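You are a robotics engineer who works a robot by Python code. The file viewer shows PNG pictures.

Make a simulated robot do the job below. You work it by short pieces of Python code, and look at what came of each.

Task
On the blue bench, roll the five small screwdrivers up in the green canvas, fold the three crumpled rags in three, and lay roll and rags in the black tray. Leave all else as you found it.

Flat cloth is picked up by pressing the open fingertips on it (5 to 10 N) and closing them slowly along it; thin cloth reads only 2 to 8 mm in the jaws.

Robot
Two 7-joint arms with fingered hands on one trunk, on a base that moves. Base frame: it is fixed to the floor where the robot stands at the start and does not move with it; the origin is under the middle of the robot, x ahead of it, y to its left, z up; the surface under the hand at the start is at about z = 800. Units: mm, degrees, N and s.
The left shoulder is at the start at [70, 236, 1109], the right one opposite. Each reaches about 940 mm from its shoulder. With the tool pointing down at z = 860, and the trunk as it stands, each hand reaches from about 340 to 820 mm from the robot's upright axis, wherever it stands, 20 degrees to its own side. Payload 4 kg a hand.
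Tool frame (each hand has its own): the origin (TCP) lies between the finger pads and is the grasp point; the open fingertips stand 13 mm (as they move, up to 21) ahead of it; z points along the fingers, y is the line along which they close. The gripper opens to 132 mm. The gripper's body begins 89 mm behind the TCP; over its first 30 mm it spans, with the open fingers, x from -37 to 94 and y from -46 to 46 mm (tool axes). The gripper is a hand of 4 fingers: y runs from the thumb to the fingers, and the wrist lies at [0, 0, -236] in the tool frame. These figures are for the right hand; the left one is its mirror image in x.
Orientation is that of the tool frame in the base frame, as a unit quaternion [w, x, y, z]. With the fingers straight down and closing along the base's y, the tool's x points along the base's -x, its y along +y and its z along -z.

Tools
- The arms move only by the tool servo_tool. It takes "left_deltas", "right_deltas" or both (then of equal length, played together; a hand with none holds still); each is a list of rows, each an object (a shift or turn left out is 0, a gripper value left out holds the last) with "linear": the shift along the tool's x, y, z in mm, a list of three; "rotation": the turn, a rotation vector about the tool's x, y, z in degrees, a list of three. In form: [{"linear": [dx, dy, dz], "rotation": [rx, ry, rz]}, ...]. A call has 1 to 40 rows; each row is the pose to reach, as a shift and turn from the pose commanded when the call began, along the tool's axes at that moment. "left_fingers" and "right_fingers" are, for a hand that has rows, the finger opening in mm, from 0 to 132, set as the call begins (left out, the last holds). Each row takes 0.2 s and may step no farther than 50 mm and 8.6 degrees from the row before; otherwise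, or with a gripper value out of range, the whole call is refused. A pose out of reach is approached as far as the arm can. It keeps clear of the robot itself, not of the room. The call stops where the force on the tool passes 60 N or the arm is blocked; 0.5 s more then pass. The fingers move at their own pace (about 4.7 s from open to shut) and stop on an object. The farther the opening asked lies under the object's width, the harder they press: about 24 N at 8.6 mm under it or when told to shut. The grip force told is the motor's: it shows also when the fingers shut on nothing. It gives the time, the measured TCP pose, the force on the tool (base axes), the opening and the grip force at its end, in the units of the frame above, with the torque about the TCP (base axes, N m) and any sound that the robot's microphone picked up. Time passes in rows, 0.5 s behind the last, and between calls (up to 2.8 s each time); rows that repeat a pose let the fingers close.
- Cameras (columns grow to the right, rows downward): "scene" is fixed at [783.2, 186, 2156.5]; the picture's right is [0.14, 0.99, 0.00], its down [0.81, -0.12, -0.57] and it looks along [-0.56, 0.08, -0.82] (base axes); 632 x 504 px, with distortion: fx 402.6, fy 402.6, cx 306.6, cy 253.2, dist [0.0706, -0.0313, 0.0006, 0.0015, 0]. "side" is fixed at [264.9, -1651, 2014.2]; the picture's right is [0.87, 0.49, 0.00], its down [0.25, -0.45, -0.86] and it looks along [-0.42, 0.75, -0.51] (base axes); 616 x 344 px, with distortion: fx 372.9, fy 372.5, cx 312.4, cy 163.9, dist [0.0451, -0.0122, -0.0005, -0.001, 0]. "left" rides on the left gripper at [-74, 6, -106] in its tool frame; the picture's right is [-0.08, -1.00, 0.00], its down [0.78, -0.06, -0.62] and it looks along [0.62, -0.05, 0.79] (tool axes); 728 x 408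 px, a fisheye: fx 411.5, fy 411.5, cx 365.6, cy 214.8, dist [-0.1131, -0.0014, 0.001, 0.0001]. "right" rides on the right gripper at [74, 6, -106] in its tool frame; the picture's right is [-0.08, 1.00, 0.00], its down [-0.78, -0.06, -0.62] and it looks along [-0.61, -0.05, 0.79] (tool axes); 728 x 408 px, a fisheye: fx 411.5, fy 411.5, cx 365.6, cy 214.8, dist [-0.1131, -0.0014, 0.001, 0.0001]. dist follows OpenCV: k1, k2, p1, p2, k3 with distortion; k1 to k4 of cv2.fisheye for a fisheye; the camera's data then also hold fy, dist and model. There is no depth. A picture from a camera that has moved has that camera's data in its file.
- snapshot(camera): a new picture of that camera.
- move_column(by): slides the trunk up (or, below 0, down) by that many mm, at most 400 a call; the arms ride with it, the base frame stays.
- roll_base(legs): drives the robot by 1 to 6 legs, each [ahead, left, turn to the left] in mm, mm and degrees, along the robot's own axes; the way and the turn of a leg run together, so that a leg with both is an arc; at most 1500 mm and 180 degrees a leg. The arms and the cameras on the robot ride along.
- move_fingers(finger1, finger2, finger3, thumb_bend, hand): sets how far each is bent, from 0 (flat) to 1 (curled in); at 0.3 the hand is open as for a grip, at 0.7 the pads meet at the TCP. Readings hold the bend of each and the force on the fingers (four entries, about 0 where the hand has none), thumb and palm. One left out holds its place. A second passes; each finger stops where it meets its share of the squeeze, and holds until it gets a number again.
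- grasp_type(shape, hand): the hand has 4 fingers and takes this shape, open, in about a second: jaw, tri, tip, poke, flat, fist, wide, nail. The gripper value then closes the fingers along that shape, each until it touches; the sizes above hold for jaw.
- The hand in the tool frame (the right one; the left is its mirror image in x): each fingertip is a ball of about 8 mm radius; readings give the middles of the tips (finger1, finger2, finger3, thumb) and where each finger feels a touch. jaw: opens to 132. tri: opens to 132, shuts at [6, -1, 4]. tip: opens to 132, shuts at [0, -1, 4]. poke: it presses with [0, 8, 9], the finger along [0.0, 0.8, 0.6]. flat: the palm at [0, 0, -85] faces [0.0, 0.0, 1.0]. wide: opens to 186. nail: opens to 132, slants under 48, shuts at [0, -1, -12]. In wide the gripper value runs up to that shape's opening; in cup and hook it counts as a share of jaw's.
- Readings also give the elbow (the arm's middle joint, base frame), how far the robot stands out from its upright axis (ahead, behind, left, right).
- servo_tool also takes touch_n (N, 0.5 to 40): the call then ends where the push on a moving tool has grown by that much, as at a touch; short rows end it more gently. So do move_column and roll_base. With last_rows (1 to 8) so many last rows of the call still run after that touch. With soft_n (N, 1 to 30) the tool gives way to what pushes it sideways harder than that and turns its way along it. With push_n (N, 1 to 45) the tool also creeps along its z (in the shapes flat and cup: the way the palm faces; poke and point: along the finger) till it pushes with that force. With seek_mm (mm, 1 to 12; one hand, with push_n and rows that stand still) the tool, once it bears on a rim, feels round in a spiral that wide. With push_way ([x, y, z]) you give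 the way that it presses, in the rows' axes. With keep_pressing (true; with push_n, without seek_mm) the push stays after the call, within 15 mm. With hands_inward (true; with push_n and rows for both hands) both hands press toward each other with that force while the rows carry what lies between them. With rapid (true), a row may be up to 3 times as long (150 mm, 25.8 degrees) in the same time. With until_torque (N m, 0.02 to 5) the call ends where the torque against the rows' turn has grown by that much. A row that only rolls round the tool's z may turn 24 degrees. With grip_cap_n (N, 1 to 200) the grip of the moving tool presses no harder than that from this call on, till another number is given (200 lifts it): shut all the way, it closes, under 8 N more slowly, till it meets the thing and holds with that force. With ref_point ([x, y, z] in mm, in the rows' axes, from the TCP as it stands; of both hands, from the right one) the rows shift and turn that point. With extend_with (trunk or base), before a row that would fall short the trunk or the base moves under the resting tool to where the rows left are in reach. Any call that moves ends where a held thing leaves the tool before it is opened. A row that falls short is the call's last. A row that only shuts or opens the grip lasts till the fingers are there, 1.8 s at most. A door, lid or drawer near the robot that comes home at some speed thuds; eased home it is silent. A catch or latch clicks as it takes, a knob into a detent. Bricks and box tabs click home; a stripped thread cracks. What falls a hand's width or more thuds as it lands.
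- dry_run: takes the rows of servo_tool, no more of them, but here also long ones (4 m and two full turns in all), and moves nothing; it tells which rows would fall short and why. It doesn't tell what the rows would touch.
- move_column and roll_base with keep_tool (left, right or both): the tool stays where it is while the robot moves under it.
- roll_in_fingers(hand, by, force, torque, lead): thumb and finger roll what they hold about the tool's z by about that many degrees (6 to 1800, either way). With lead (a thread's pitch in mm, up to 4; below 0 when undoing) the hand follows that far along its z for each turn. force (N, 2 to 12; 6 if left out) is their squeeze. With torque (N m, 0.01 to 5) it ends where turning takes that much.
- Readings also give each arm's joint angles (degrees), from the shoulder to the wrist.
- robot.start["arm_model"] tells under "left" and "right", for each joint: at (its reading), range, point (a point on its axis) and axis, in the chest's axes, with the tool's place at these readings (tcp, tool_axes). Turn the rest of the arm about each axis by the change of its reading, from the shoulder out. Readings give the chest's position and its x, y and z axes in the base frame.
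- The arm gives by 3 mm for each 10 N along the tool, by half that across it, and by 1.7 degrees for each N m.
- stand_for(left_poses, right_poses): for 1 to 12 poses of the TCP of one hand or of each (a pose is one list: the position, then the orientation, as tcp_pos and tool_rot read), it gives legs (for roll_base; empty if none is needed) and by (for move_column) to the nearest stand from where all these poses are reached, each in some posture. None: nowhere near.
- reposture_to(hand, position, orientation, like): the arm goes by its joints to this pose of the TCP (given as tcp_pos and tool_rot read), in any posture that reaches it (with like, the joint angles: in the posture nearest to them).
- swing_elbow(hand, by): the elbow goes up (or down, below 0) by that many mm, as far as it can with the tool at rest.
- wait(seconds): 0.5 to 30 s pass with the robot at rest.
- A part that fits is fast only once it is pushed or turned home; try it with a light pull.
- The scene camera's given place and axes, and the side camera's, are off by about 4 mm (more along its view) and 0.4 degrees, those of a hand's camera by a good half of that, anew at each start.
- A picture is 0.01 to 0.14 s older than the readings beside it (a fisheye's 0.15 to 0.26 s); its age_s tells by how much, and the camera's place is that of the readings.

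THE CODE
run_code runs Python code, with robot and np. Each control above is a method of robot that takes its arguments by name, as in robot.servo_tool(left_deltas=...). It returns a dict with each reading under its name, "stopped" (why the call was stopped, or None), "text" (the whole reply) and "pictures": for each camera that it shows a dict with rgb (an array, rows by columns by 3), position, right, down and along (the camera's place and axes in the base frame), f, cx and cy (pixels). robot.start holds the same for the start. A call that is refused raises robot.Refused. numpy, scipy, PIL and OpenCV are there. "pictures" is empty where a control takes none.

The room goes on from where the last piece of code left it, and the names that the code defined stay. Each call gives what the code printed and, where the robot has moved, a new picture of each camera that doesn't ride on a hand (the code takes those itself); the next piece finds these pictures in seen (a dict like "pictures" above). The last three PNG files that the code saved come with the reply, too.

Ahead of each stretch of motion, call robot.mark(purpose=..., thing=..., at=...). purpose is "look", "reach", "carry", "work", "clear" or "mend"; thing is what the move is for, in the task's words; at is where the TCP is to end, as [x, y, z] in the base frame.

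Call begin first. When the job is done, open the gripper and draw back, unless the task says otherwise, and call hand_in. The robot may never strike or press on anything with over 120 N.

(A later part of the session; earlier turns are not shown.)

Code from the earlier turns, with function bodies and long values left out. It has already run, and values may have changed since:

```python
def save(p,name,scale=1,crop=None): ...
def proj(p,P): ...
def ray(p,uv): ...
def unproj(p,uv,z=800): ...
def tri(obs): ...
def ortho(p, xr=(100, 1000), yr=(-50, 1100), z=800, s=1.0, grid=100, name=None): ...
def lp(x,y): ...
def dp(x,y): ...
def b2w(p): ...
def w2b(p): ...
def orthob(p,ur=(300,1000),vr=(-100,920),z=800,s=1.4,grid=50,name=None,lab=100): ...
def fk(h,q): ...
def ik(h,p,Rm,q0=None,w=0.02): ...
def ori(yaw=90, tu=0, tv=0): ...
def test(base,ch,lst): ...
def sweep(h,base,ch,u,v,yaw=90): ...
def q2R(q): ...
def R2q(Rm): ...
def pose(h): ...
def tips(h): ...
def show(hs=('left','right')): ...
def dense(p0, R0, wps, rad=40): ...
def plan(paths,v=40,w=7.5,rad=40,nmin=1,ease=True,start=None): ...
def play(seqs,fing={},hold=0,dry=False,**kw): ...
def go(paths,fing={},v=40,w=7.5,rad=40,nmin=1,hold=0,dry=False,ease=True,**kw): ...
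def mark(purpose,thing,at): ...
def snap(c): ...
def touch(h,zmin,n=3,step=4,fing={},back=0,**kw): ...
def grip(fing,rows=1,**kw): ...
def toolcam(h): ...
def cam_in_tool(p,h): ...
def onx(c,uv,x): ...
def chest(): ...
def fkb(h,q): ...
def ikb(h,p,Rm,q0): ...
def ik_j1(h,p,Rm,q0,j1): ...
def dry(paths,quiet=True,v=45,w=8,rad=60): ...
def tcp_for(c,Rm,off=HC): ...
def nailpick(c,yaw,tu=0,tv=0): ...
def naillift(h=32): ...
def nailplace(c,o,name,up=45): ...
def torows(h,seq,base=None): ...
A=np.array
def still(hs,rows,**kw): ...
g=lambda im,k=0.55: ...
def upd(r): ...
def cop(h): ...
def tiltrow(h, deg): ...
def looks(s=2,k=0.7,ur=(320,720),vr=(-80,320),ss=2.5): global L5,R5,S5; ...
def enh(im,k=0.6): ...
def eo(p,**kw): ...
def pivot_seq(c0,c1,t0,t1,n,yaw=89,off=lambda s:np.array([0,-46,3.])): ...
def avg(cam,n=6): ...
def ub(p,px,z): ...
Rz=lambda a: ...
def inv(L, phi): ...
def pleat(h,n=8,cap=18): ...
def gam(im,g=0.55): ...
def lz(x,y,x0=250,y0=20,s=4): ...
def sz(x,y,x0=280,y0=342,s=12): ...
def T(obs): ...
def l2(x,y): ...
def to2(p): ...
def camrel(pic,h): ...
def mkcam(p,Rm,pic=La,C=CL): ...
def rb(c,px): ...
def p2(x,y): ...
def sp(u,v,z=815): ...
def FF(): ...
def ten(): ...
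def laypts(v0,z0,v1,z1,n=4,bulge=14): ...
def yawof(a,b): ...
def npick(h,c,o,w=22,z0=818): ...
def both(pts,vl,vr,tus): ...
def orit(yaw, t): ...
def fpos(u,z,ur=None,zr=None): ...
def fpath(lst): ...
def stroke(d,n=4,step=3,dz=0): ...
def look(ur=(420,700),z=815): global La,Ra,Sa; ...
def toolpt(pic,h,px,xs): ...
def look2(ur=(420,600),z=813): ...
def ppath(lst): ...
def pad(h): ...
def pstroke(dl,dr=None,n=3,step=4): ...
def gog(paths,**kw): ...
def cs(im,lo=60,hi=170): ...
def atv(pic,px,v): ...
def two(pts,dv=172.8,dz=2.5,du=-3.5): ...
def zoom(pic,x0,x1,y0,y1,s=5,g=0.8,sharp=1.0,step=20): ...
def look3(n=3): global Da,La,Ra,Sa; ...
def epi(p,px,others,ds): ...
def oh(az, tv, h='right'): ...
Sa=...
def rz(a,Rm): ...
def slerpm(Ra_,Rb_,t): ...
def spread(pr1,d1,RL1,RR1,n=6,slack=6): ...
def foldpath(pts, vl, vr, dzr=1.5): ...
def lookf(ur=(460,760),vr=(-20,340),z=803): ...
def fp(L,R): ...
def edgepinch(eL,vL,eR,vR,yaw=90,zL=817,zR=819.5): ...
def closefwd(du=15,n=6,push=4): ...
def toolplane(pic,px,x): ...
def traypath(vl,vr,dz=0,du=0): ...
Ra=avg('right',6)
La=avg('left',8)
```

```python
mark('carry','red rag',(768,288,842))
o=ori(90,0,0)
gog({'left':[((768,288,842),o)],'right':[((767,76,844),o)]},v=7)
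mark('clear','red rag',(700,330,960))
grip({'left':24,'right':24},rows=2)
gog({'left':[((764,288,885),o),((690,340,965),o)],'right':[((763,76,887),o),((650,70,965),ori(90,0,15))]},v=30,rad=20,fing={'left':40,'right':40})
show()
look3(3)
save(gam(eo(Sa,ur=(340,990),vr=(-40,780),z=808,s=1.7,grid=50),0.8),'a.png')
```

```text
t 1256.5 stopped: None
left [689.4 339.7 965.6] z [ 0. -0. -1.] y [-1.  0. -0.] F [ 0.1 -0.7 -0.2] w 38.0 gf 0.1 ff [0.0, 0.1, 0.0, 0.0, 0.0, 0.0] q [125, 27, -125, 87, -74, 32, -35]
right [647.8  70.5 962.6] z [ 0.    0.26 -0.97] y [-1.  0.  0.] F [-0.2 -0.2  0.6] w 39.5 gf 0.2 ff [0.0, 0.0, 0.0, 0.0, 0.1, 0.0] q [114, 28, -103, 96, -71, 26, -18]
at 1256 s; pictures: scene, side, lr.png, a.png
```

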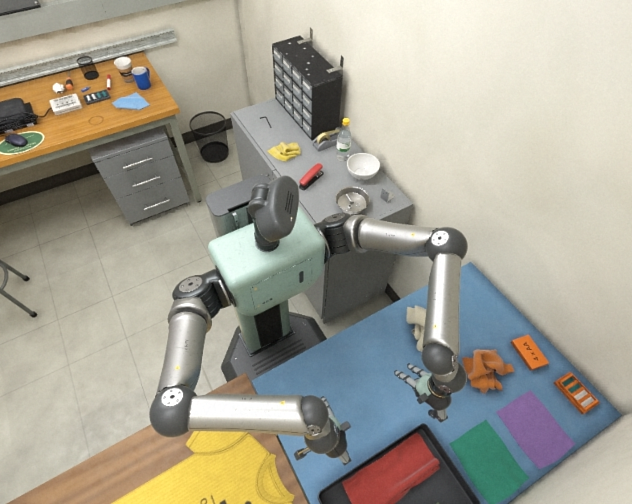

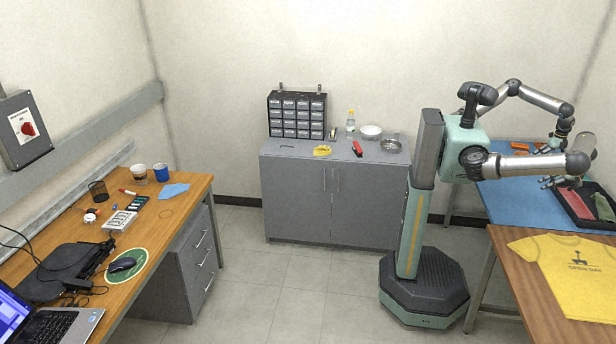

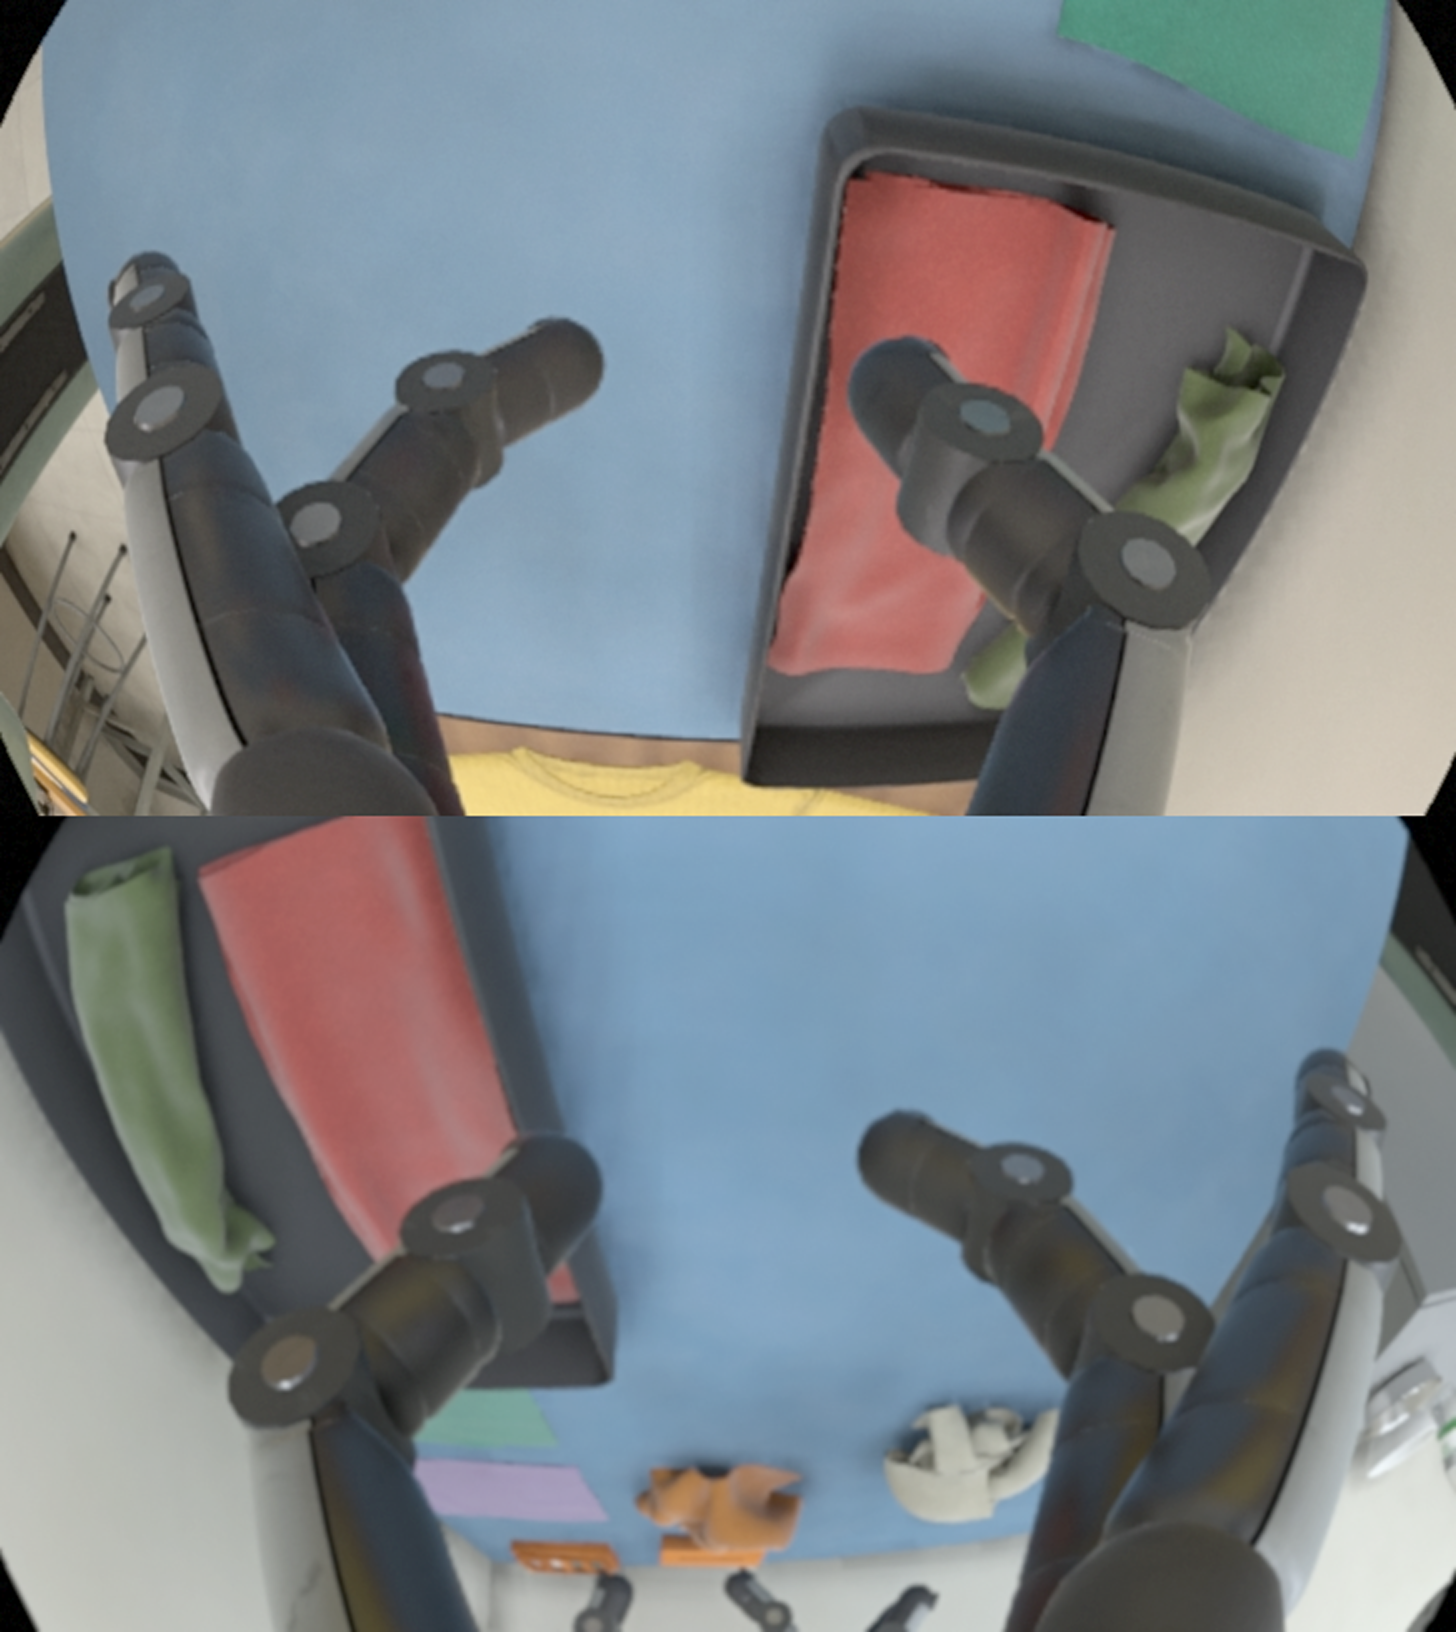

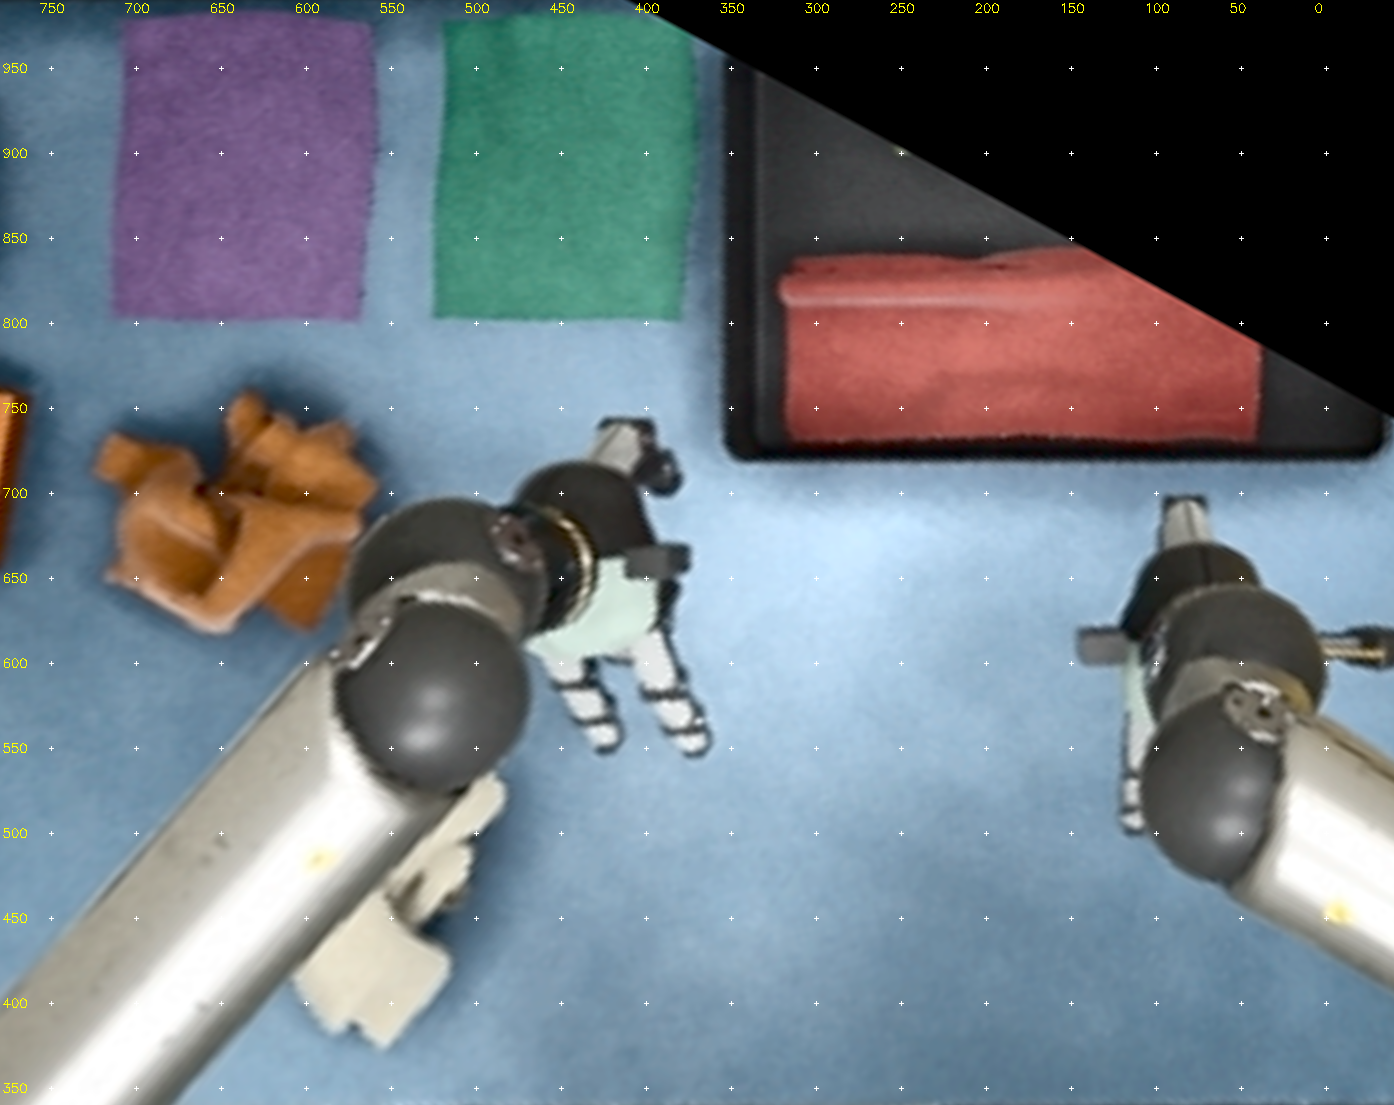

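```python
Sa=avg('scene',10);Da=avg('side',8);Ra=avg('right',6)
save(zoom(Sa,455,525,335,405,s=14,g=0.8,sharp=1.0,step=10),'a.png')
save(zoom(Ra,300,540,280,390,s=6,g=0.8,sharp=1.0),'b.png')
```

```text
at 1256 s; pictures: a.png, b.png
```

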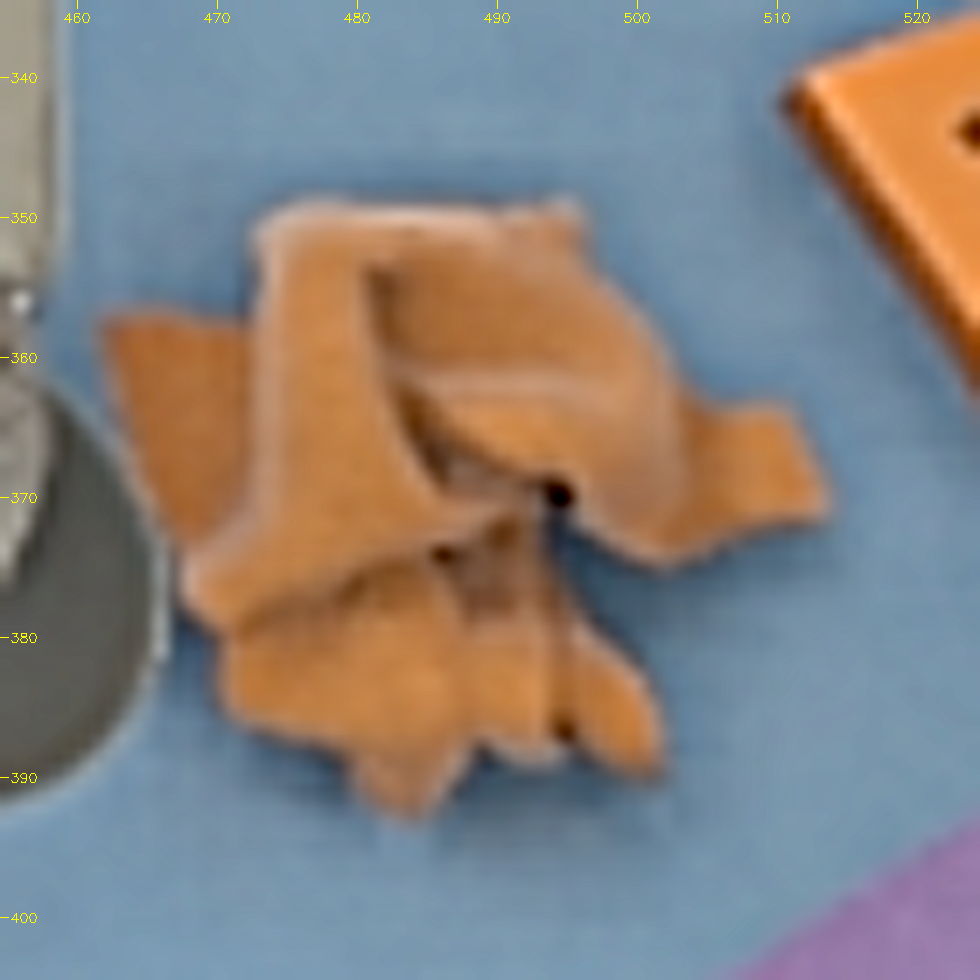

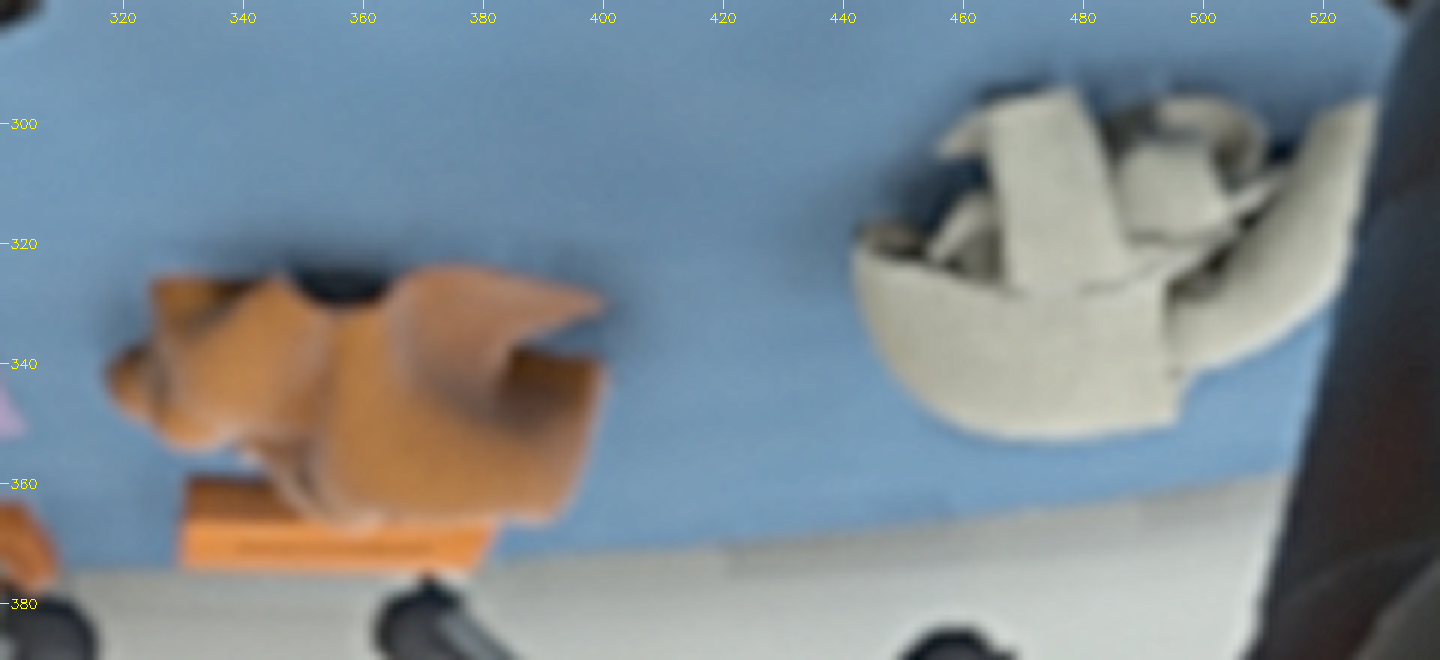

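```python
print(T([(Sa,(461.5,357)),(Ra,(401,330))]), ub(Sa,(461.5,357),802))
print(T([(Sa,(473,352)),(Ra,(391,365))]))
print(T([(Sa,(491,372)),(Ra,(360,368))]))
mark('reach','orange rag',(635,570,925))
gog({'left':[((635,560,935),ori(90,0,0))],'right':[((620,70,950),ori(90,0,52))]},v=35)
show()
look3(3)
```

```text
(array([623.5, 594.7, 811.7]), ([array([1.1, 1.6]), array([3.6, 0.3])],)) [616.3 600.5 802. ]
(array([639.1, 608.8, 868.1]), ([array([1.7, 2.5]), array([5.6, 0.6])],))
(array([702.3, 614.8, 866.9]), ([array([-0.7, -1.3]), array([-2.6, -0.3])],))
t 1259.5 stopped: None
left [634.8 559.4 934.9] z [-0. -0. -1.] y [-1.  0.  0.] F [ 0.4 -0.7 -0.3] w 38.0 gf 0.0 ff [0.0, 0.1, 0.0, 0.0, 0.0, 0.0] q [133, 52, -138, 91, -77, 25, -59]
right [620.5  70.8 949.6] z [ 0.    0.79 -0.62] y [-1.    0.   -0.01] F [-0.5 -1.3  1.8] w 39.5 gf 0.1 ff [0.0, 0.0, 0.0, 0.1, 0.0, 0.0] q [94, 55, -95, 109, -41, 28, -23]
at 1259 s; pictures: scene, side, lr.png
```

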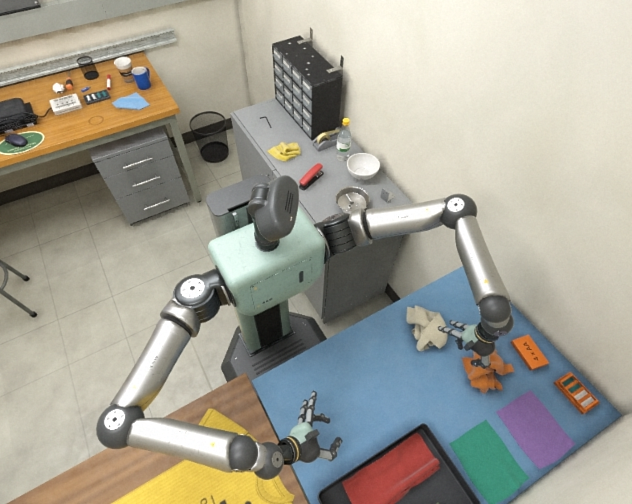

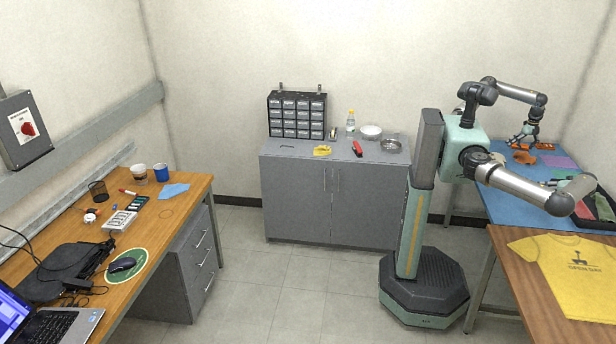

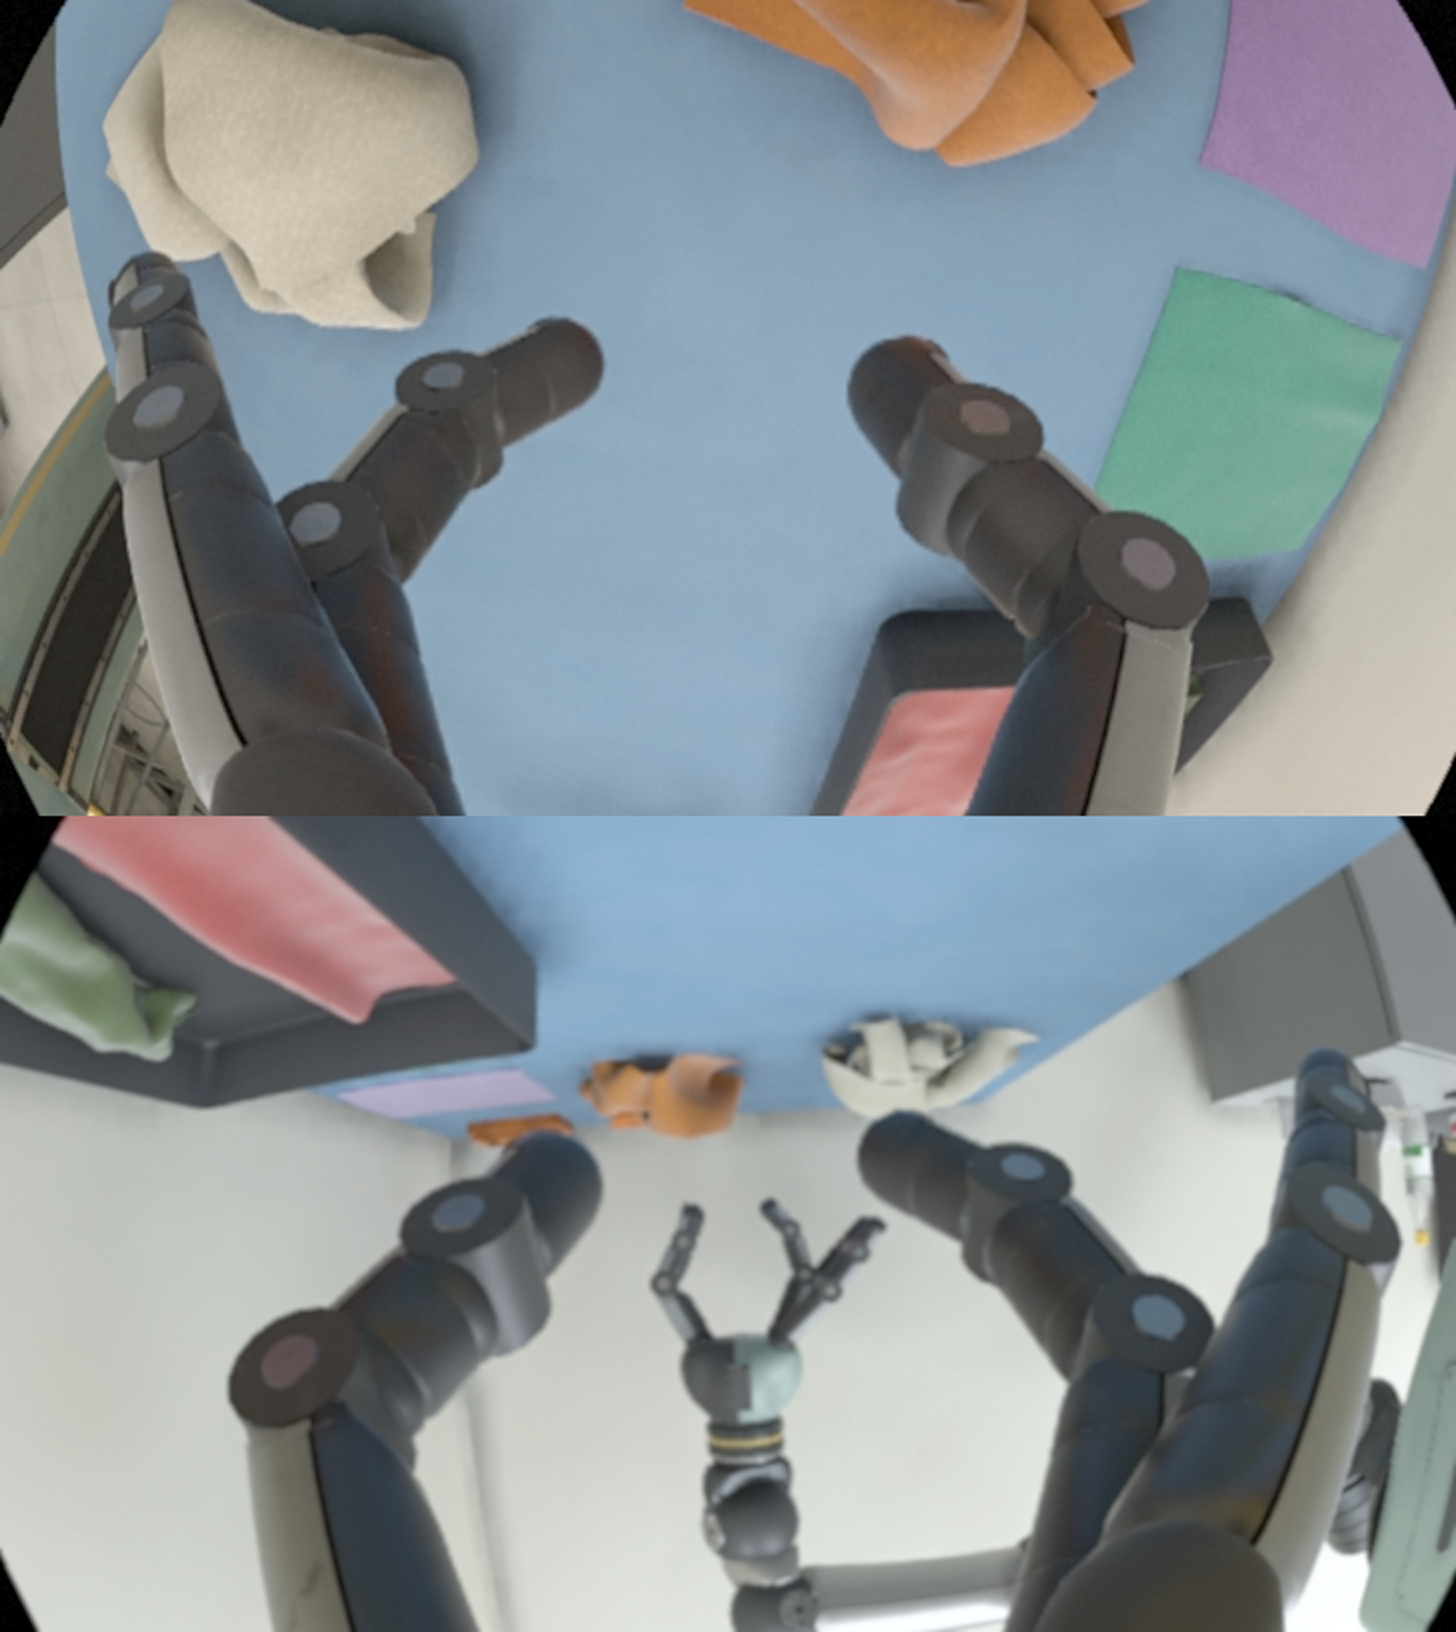

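```python
Lc=La;Sc=avg('scene',10);Rc=avg('right',6)
print(T([(Sa,(461.5+1.3,357-1.1)),(La,(342,4))]))
print(T([(Sa,(461.5+1.3,357-1.1)),(La,(342,4)),(Ra,(371,127))]))
for z in (802,808,815,825):
    print(z,ub(La,(342,4),z),ub(La,(428,41),z),ub(La,(440,60),z))
save(zoom(La,320,600,0,100,s=5,g=0.8),'a.png')
save(zoom(Rc,280,530,90,170,s=6,g=0.8),'b.png')
save(zoom(Sc,395,460,295,360,s=14,g=0.9,step=10),'c.png')
```

```text
(array([617.8, 600.7, 814. ]), ([array([0.2, 0.2]), array([-1.4,  0.1])],))
(array([621.6, 600.6, 813. ]), ([array([0.9, 1.3]), array([5.5, 0.5]), array([4.7, 0.3])],))
802 [618.  599.1 802. ] [670.4 579.9 802. ] [679.3 568.4 802. ]
808 [618.3 600.  808. ] [669.4 581.3 808. ] [678.1 570.  808. ]
815 [618.6 601.  815. ] [668.2 582.8 815. ] [676.6 571.9 815. ]
825 [619.1 602.4 825. ] [666.4 585.  825. ] [674.5 574.6 825. ]
at 1259 s; pictures: a.png, b.png, c.png
```

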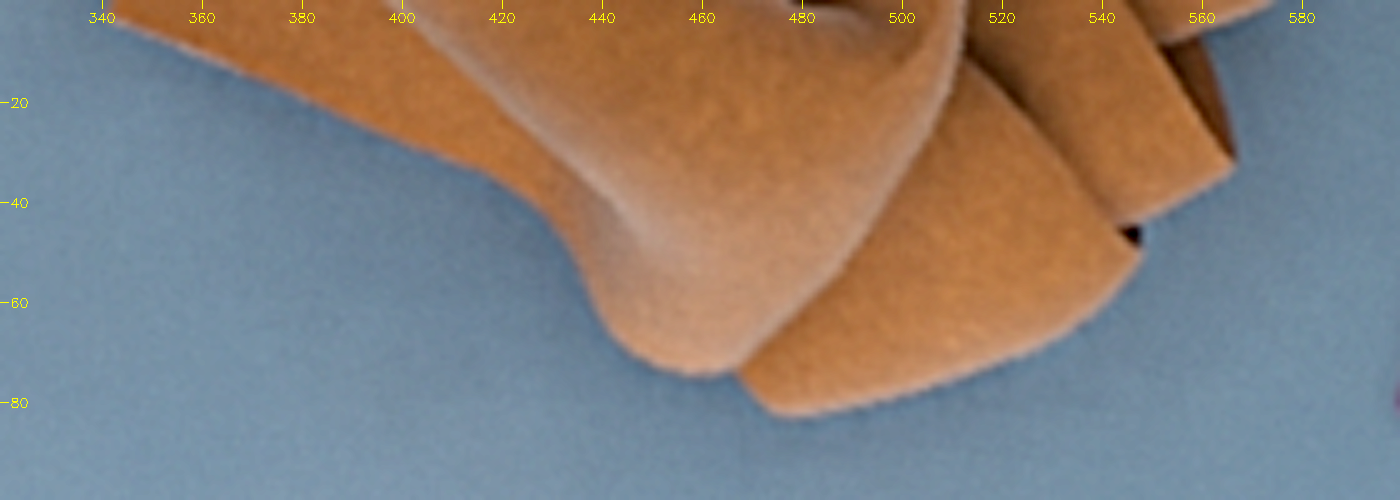

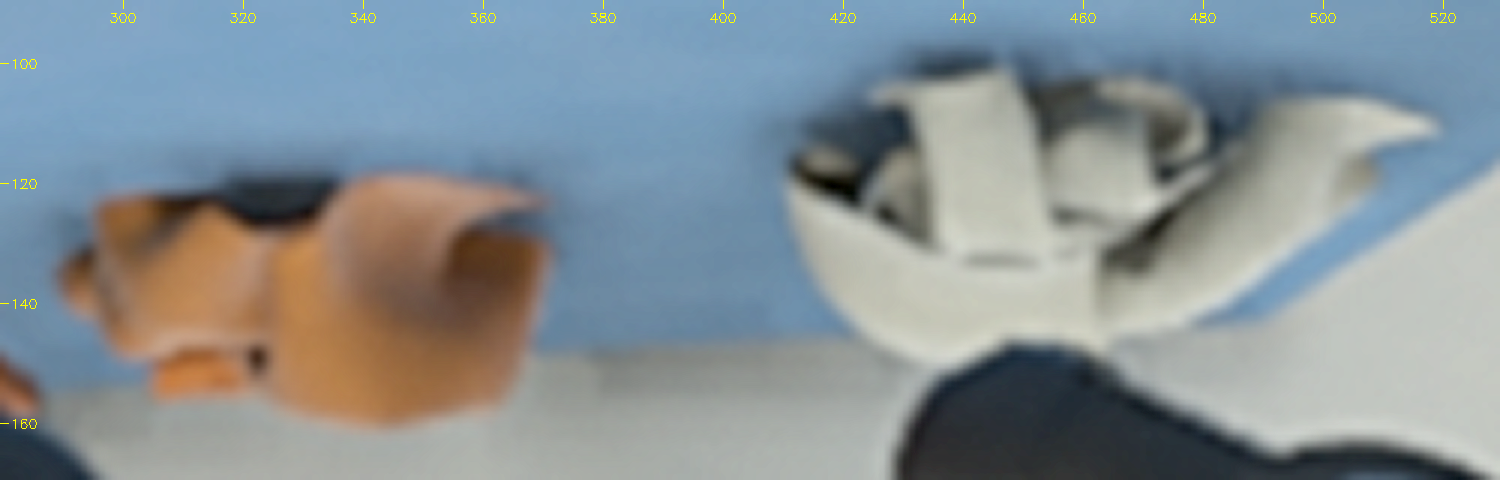

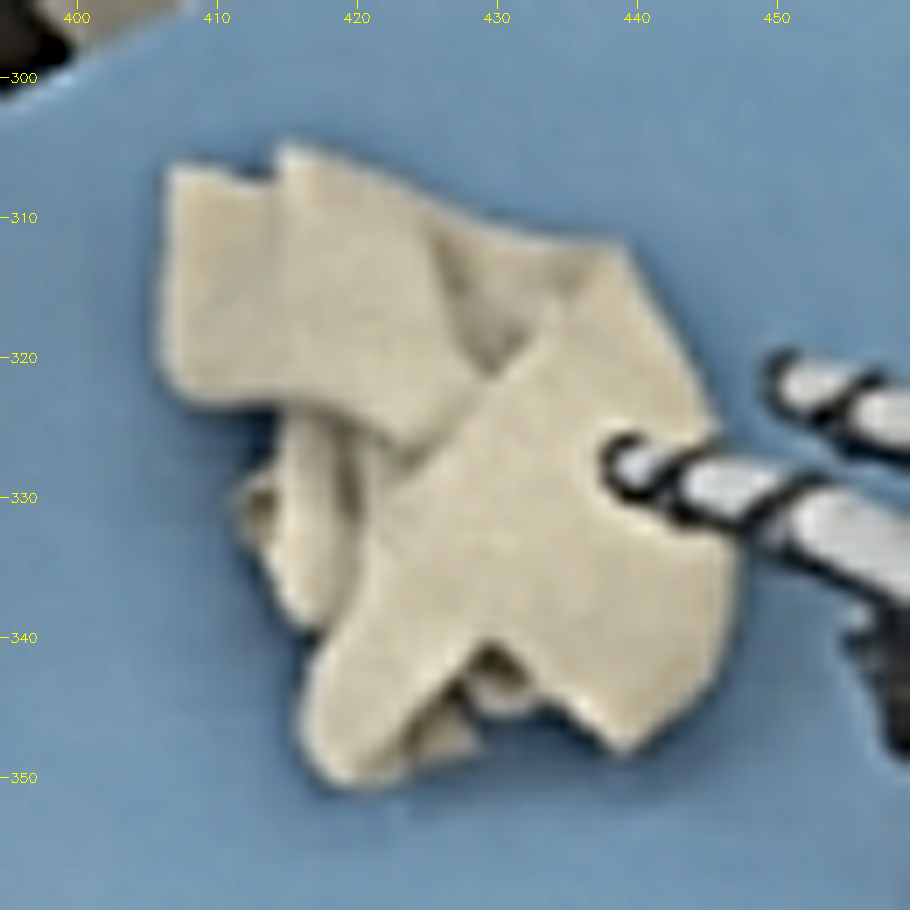

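```python
gog({'left':[((640,615,925),ori(70,8,0))]},v=25)
look3(3)
save(zoom(La,200,620,0,260,s=3.4 if False else 3,g=0.8),'a.png')
```

```text
at 1261 s; pictures: scene, side, lr.png, a.png
```

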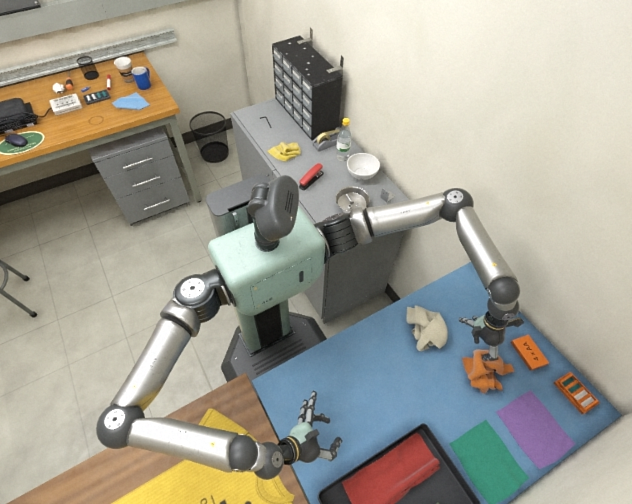

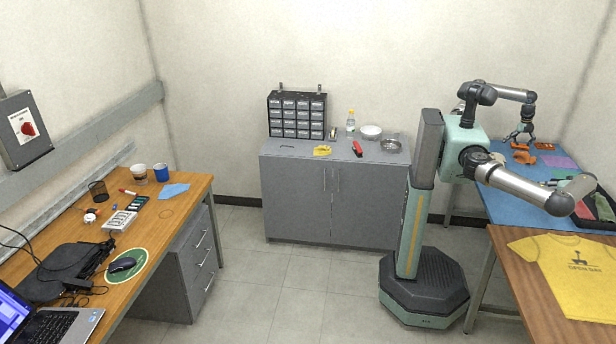

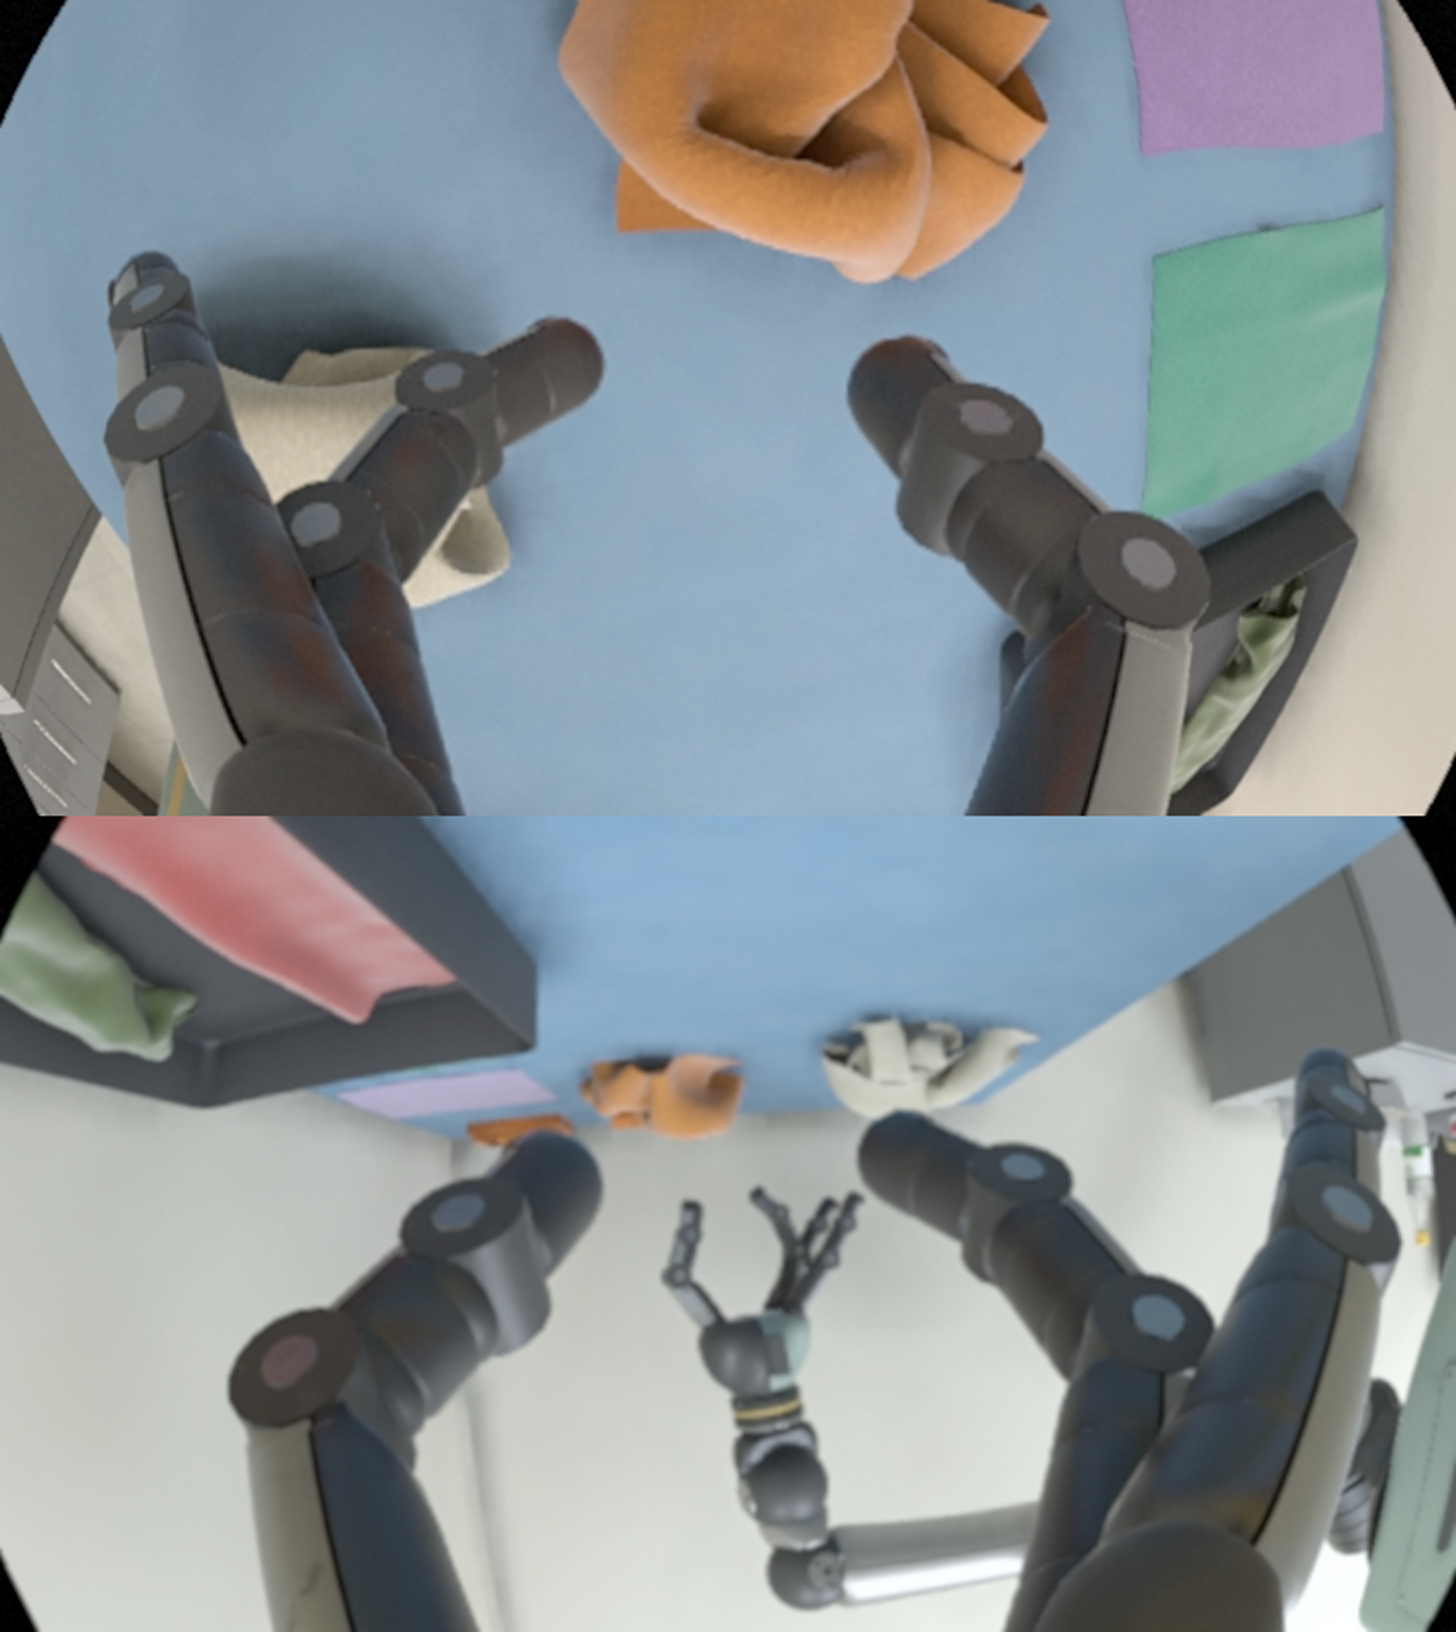

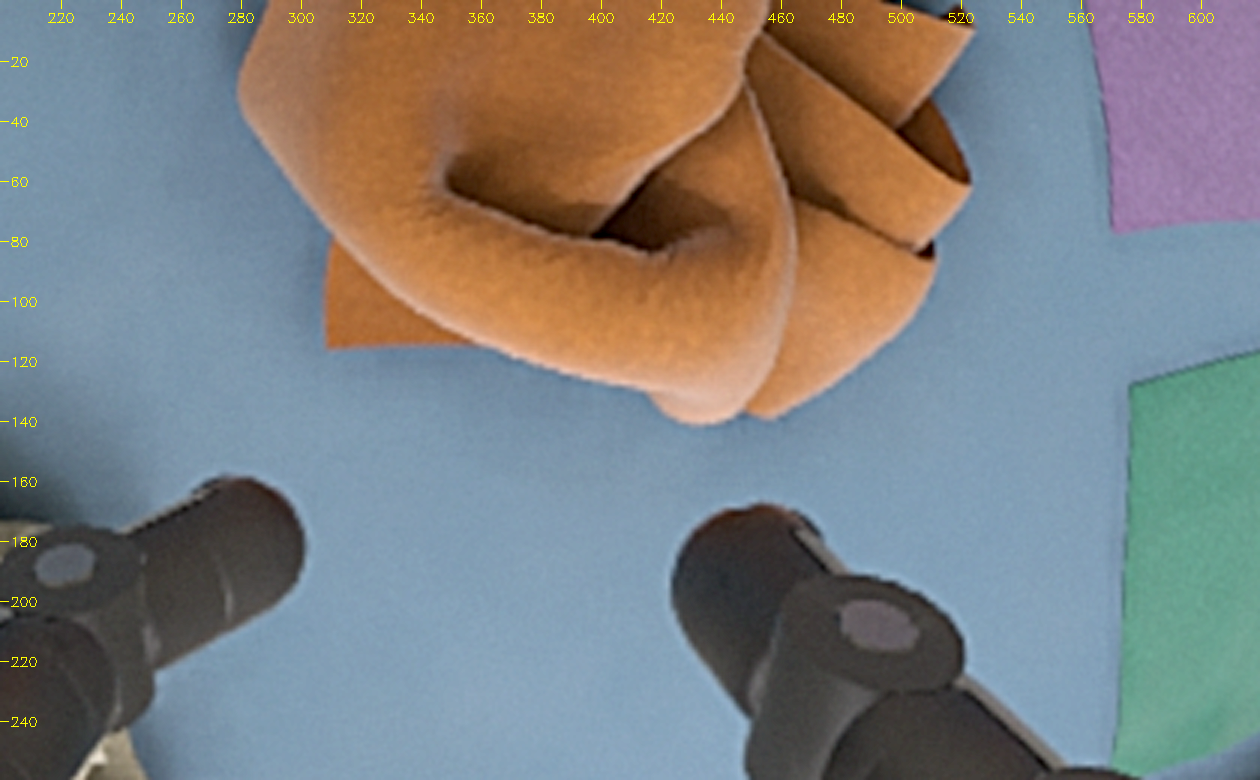

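```python
print(T([(La,(308.5,115.5)),(Lc,(342,4))]))
print(T([(La,(308.5,115.5)),(Lc,(342,4)),(Sa,(462.8,355.9))]))
for z in (803,810):
    print([ub(La,p,z) for p in [(308.5,115.5),(356,113),(310,80)]])
print(T([(La,(280,32)),(Sa,(474.3,351))]))
print(T([(La,(430,140)),(Lc,(460,74))]))
for t in (25,35):
    Rm=orit(22,t); print(Rm.round(2))
    print(dry({'left':[((590,590,880),Rm),((630,605,818),Rm)]}))
```

```text
(array([617.5, 599.9, 805.8]), ([array([ 1.2, -0.1]), array([-1.2, -0.4])],))
(array([617.6, 601.5, 811.9]), ([array([0.5, 1.3]), array([-1.5, -1.6]), array([0.1, 0.3])],))
[array([616.5, 599.1, 803. ]), array([644.1, 591. , 803. ]), array([624.6, 620.5, 803. ])]
[array([617.4, 601.7, 810. ]), array([644.1, 593.9, 810. ]), array([625.2, 622.5, 810. ])]
(array([619. , 654.8, 799.7]), ([array([ 2.6, -1.1]), array([-0.3, -0.4])],))
(array([683.3, 570. , 827.5]), ([array([5.4, 1.1]), array([-5. , -3.1])],))
[[-0.91 -0.37 -0.16]
 [-0.4   0.83  0.39]
 [-0.01  0.42 -0.91]]
(9, 'every row is in reach')
[[-0.9  -0.36 -0.23]
 [-0.43  0.74  0.52]
 [-0.02  0.57 -0.82]]
(9, 'every row is in reach')
at 1261 s; pictures: scene, side
```

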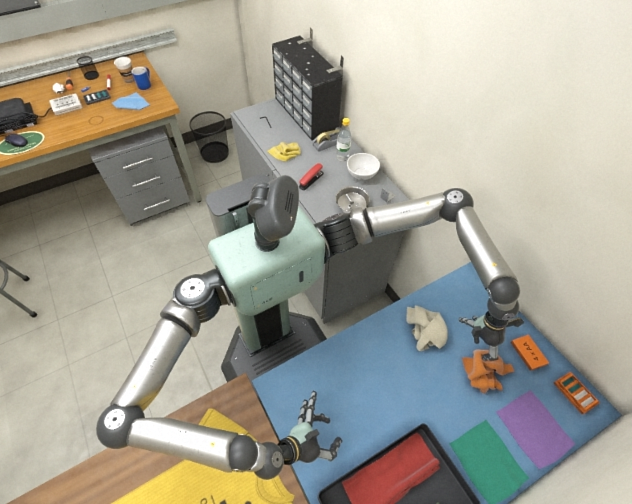

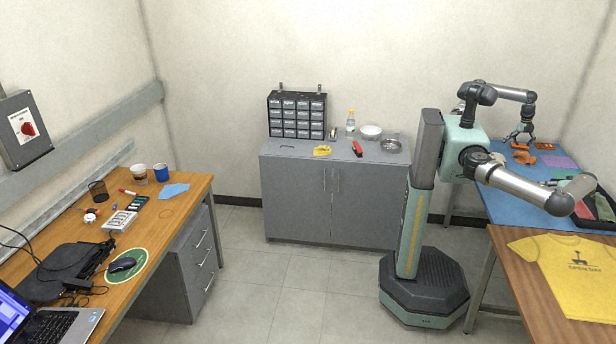

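```python
b=A([np.cos(np.radians(26)),np.sin(np.radians(26))])
oO=ori(26,6*b[0],6*b[1])
c=A([617,600.])
mark('reach','orange rag',(639,611,815))
gog({'left':[((*(c+b*6),885),oO),((*(c+b*12),842),oO)]},fing={'left':26},v=18,rad=10)
show(['left']); print(tips('left'))
look3(3)
```

```text
t 1263.4 stopped: None
left [627.4 605.7 841.5] z [ 0.09  0.05 -0.99] y [-0.43  0.9   0.  ] F [ 0.7 -1.8  1.4] w 24.3 gf 0.0 ff [0.0, 0.0, 0.0, 0.0, 0.0, 0.0] q [120, 64, -131, 94, -72, 7, -126]
[[605.04773731 702.16820598 851.53280944]
 [618.88223624 624.37233876 836.15556386]
 [560.88714033 688.0626734  851.20781027]
 [636.84072278 584.95696878 837.68571774]]
at 1263 s; pictures: scene, side, lr.png
```

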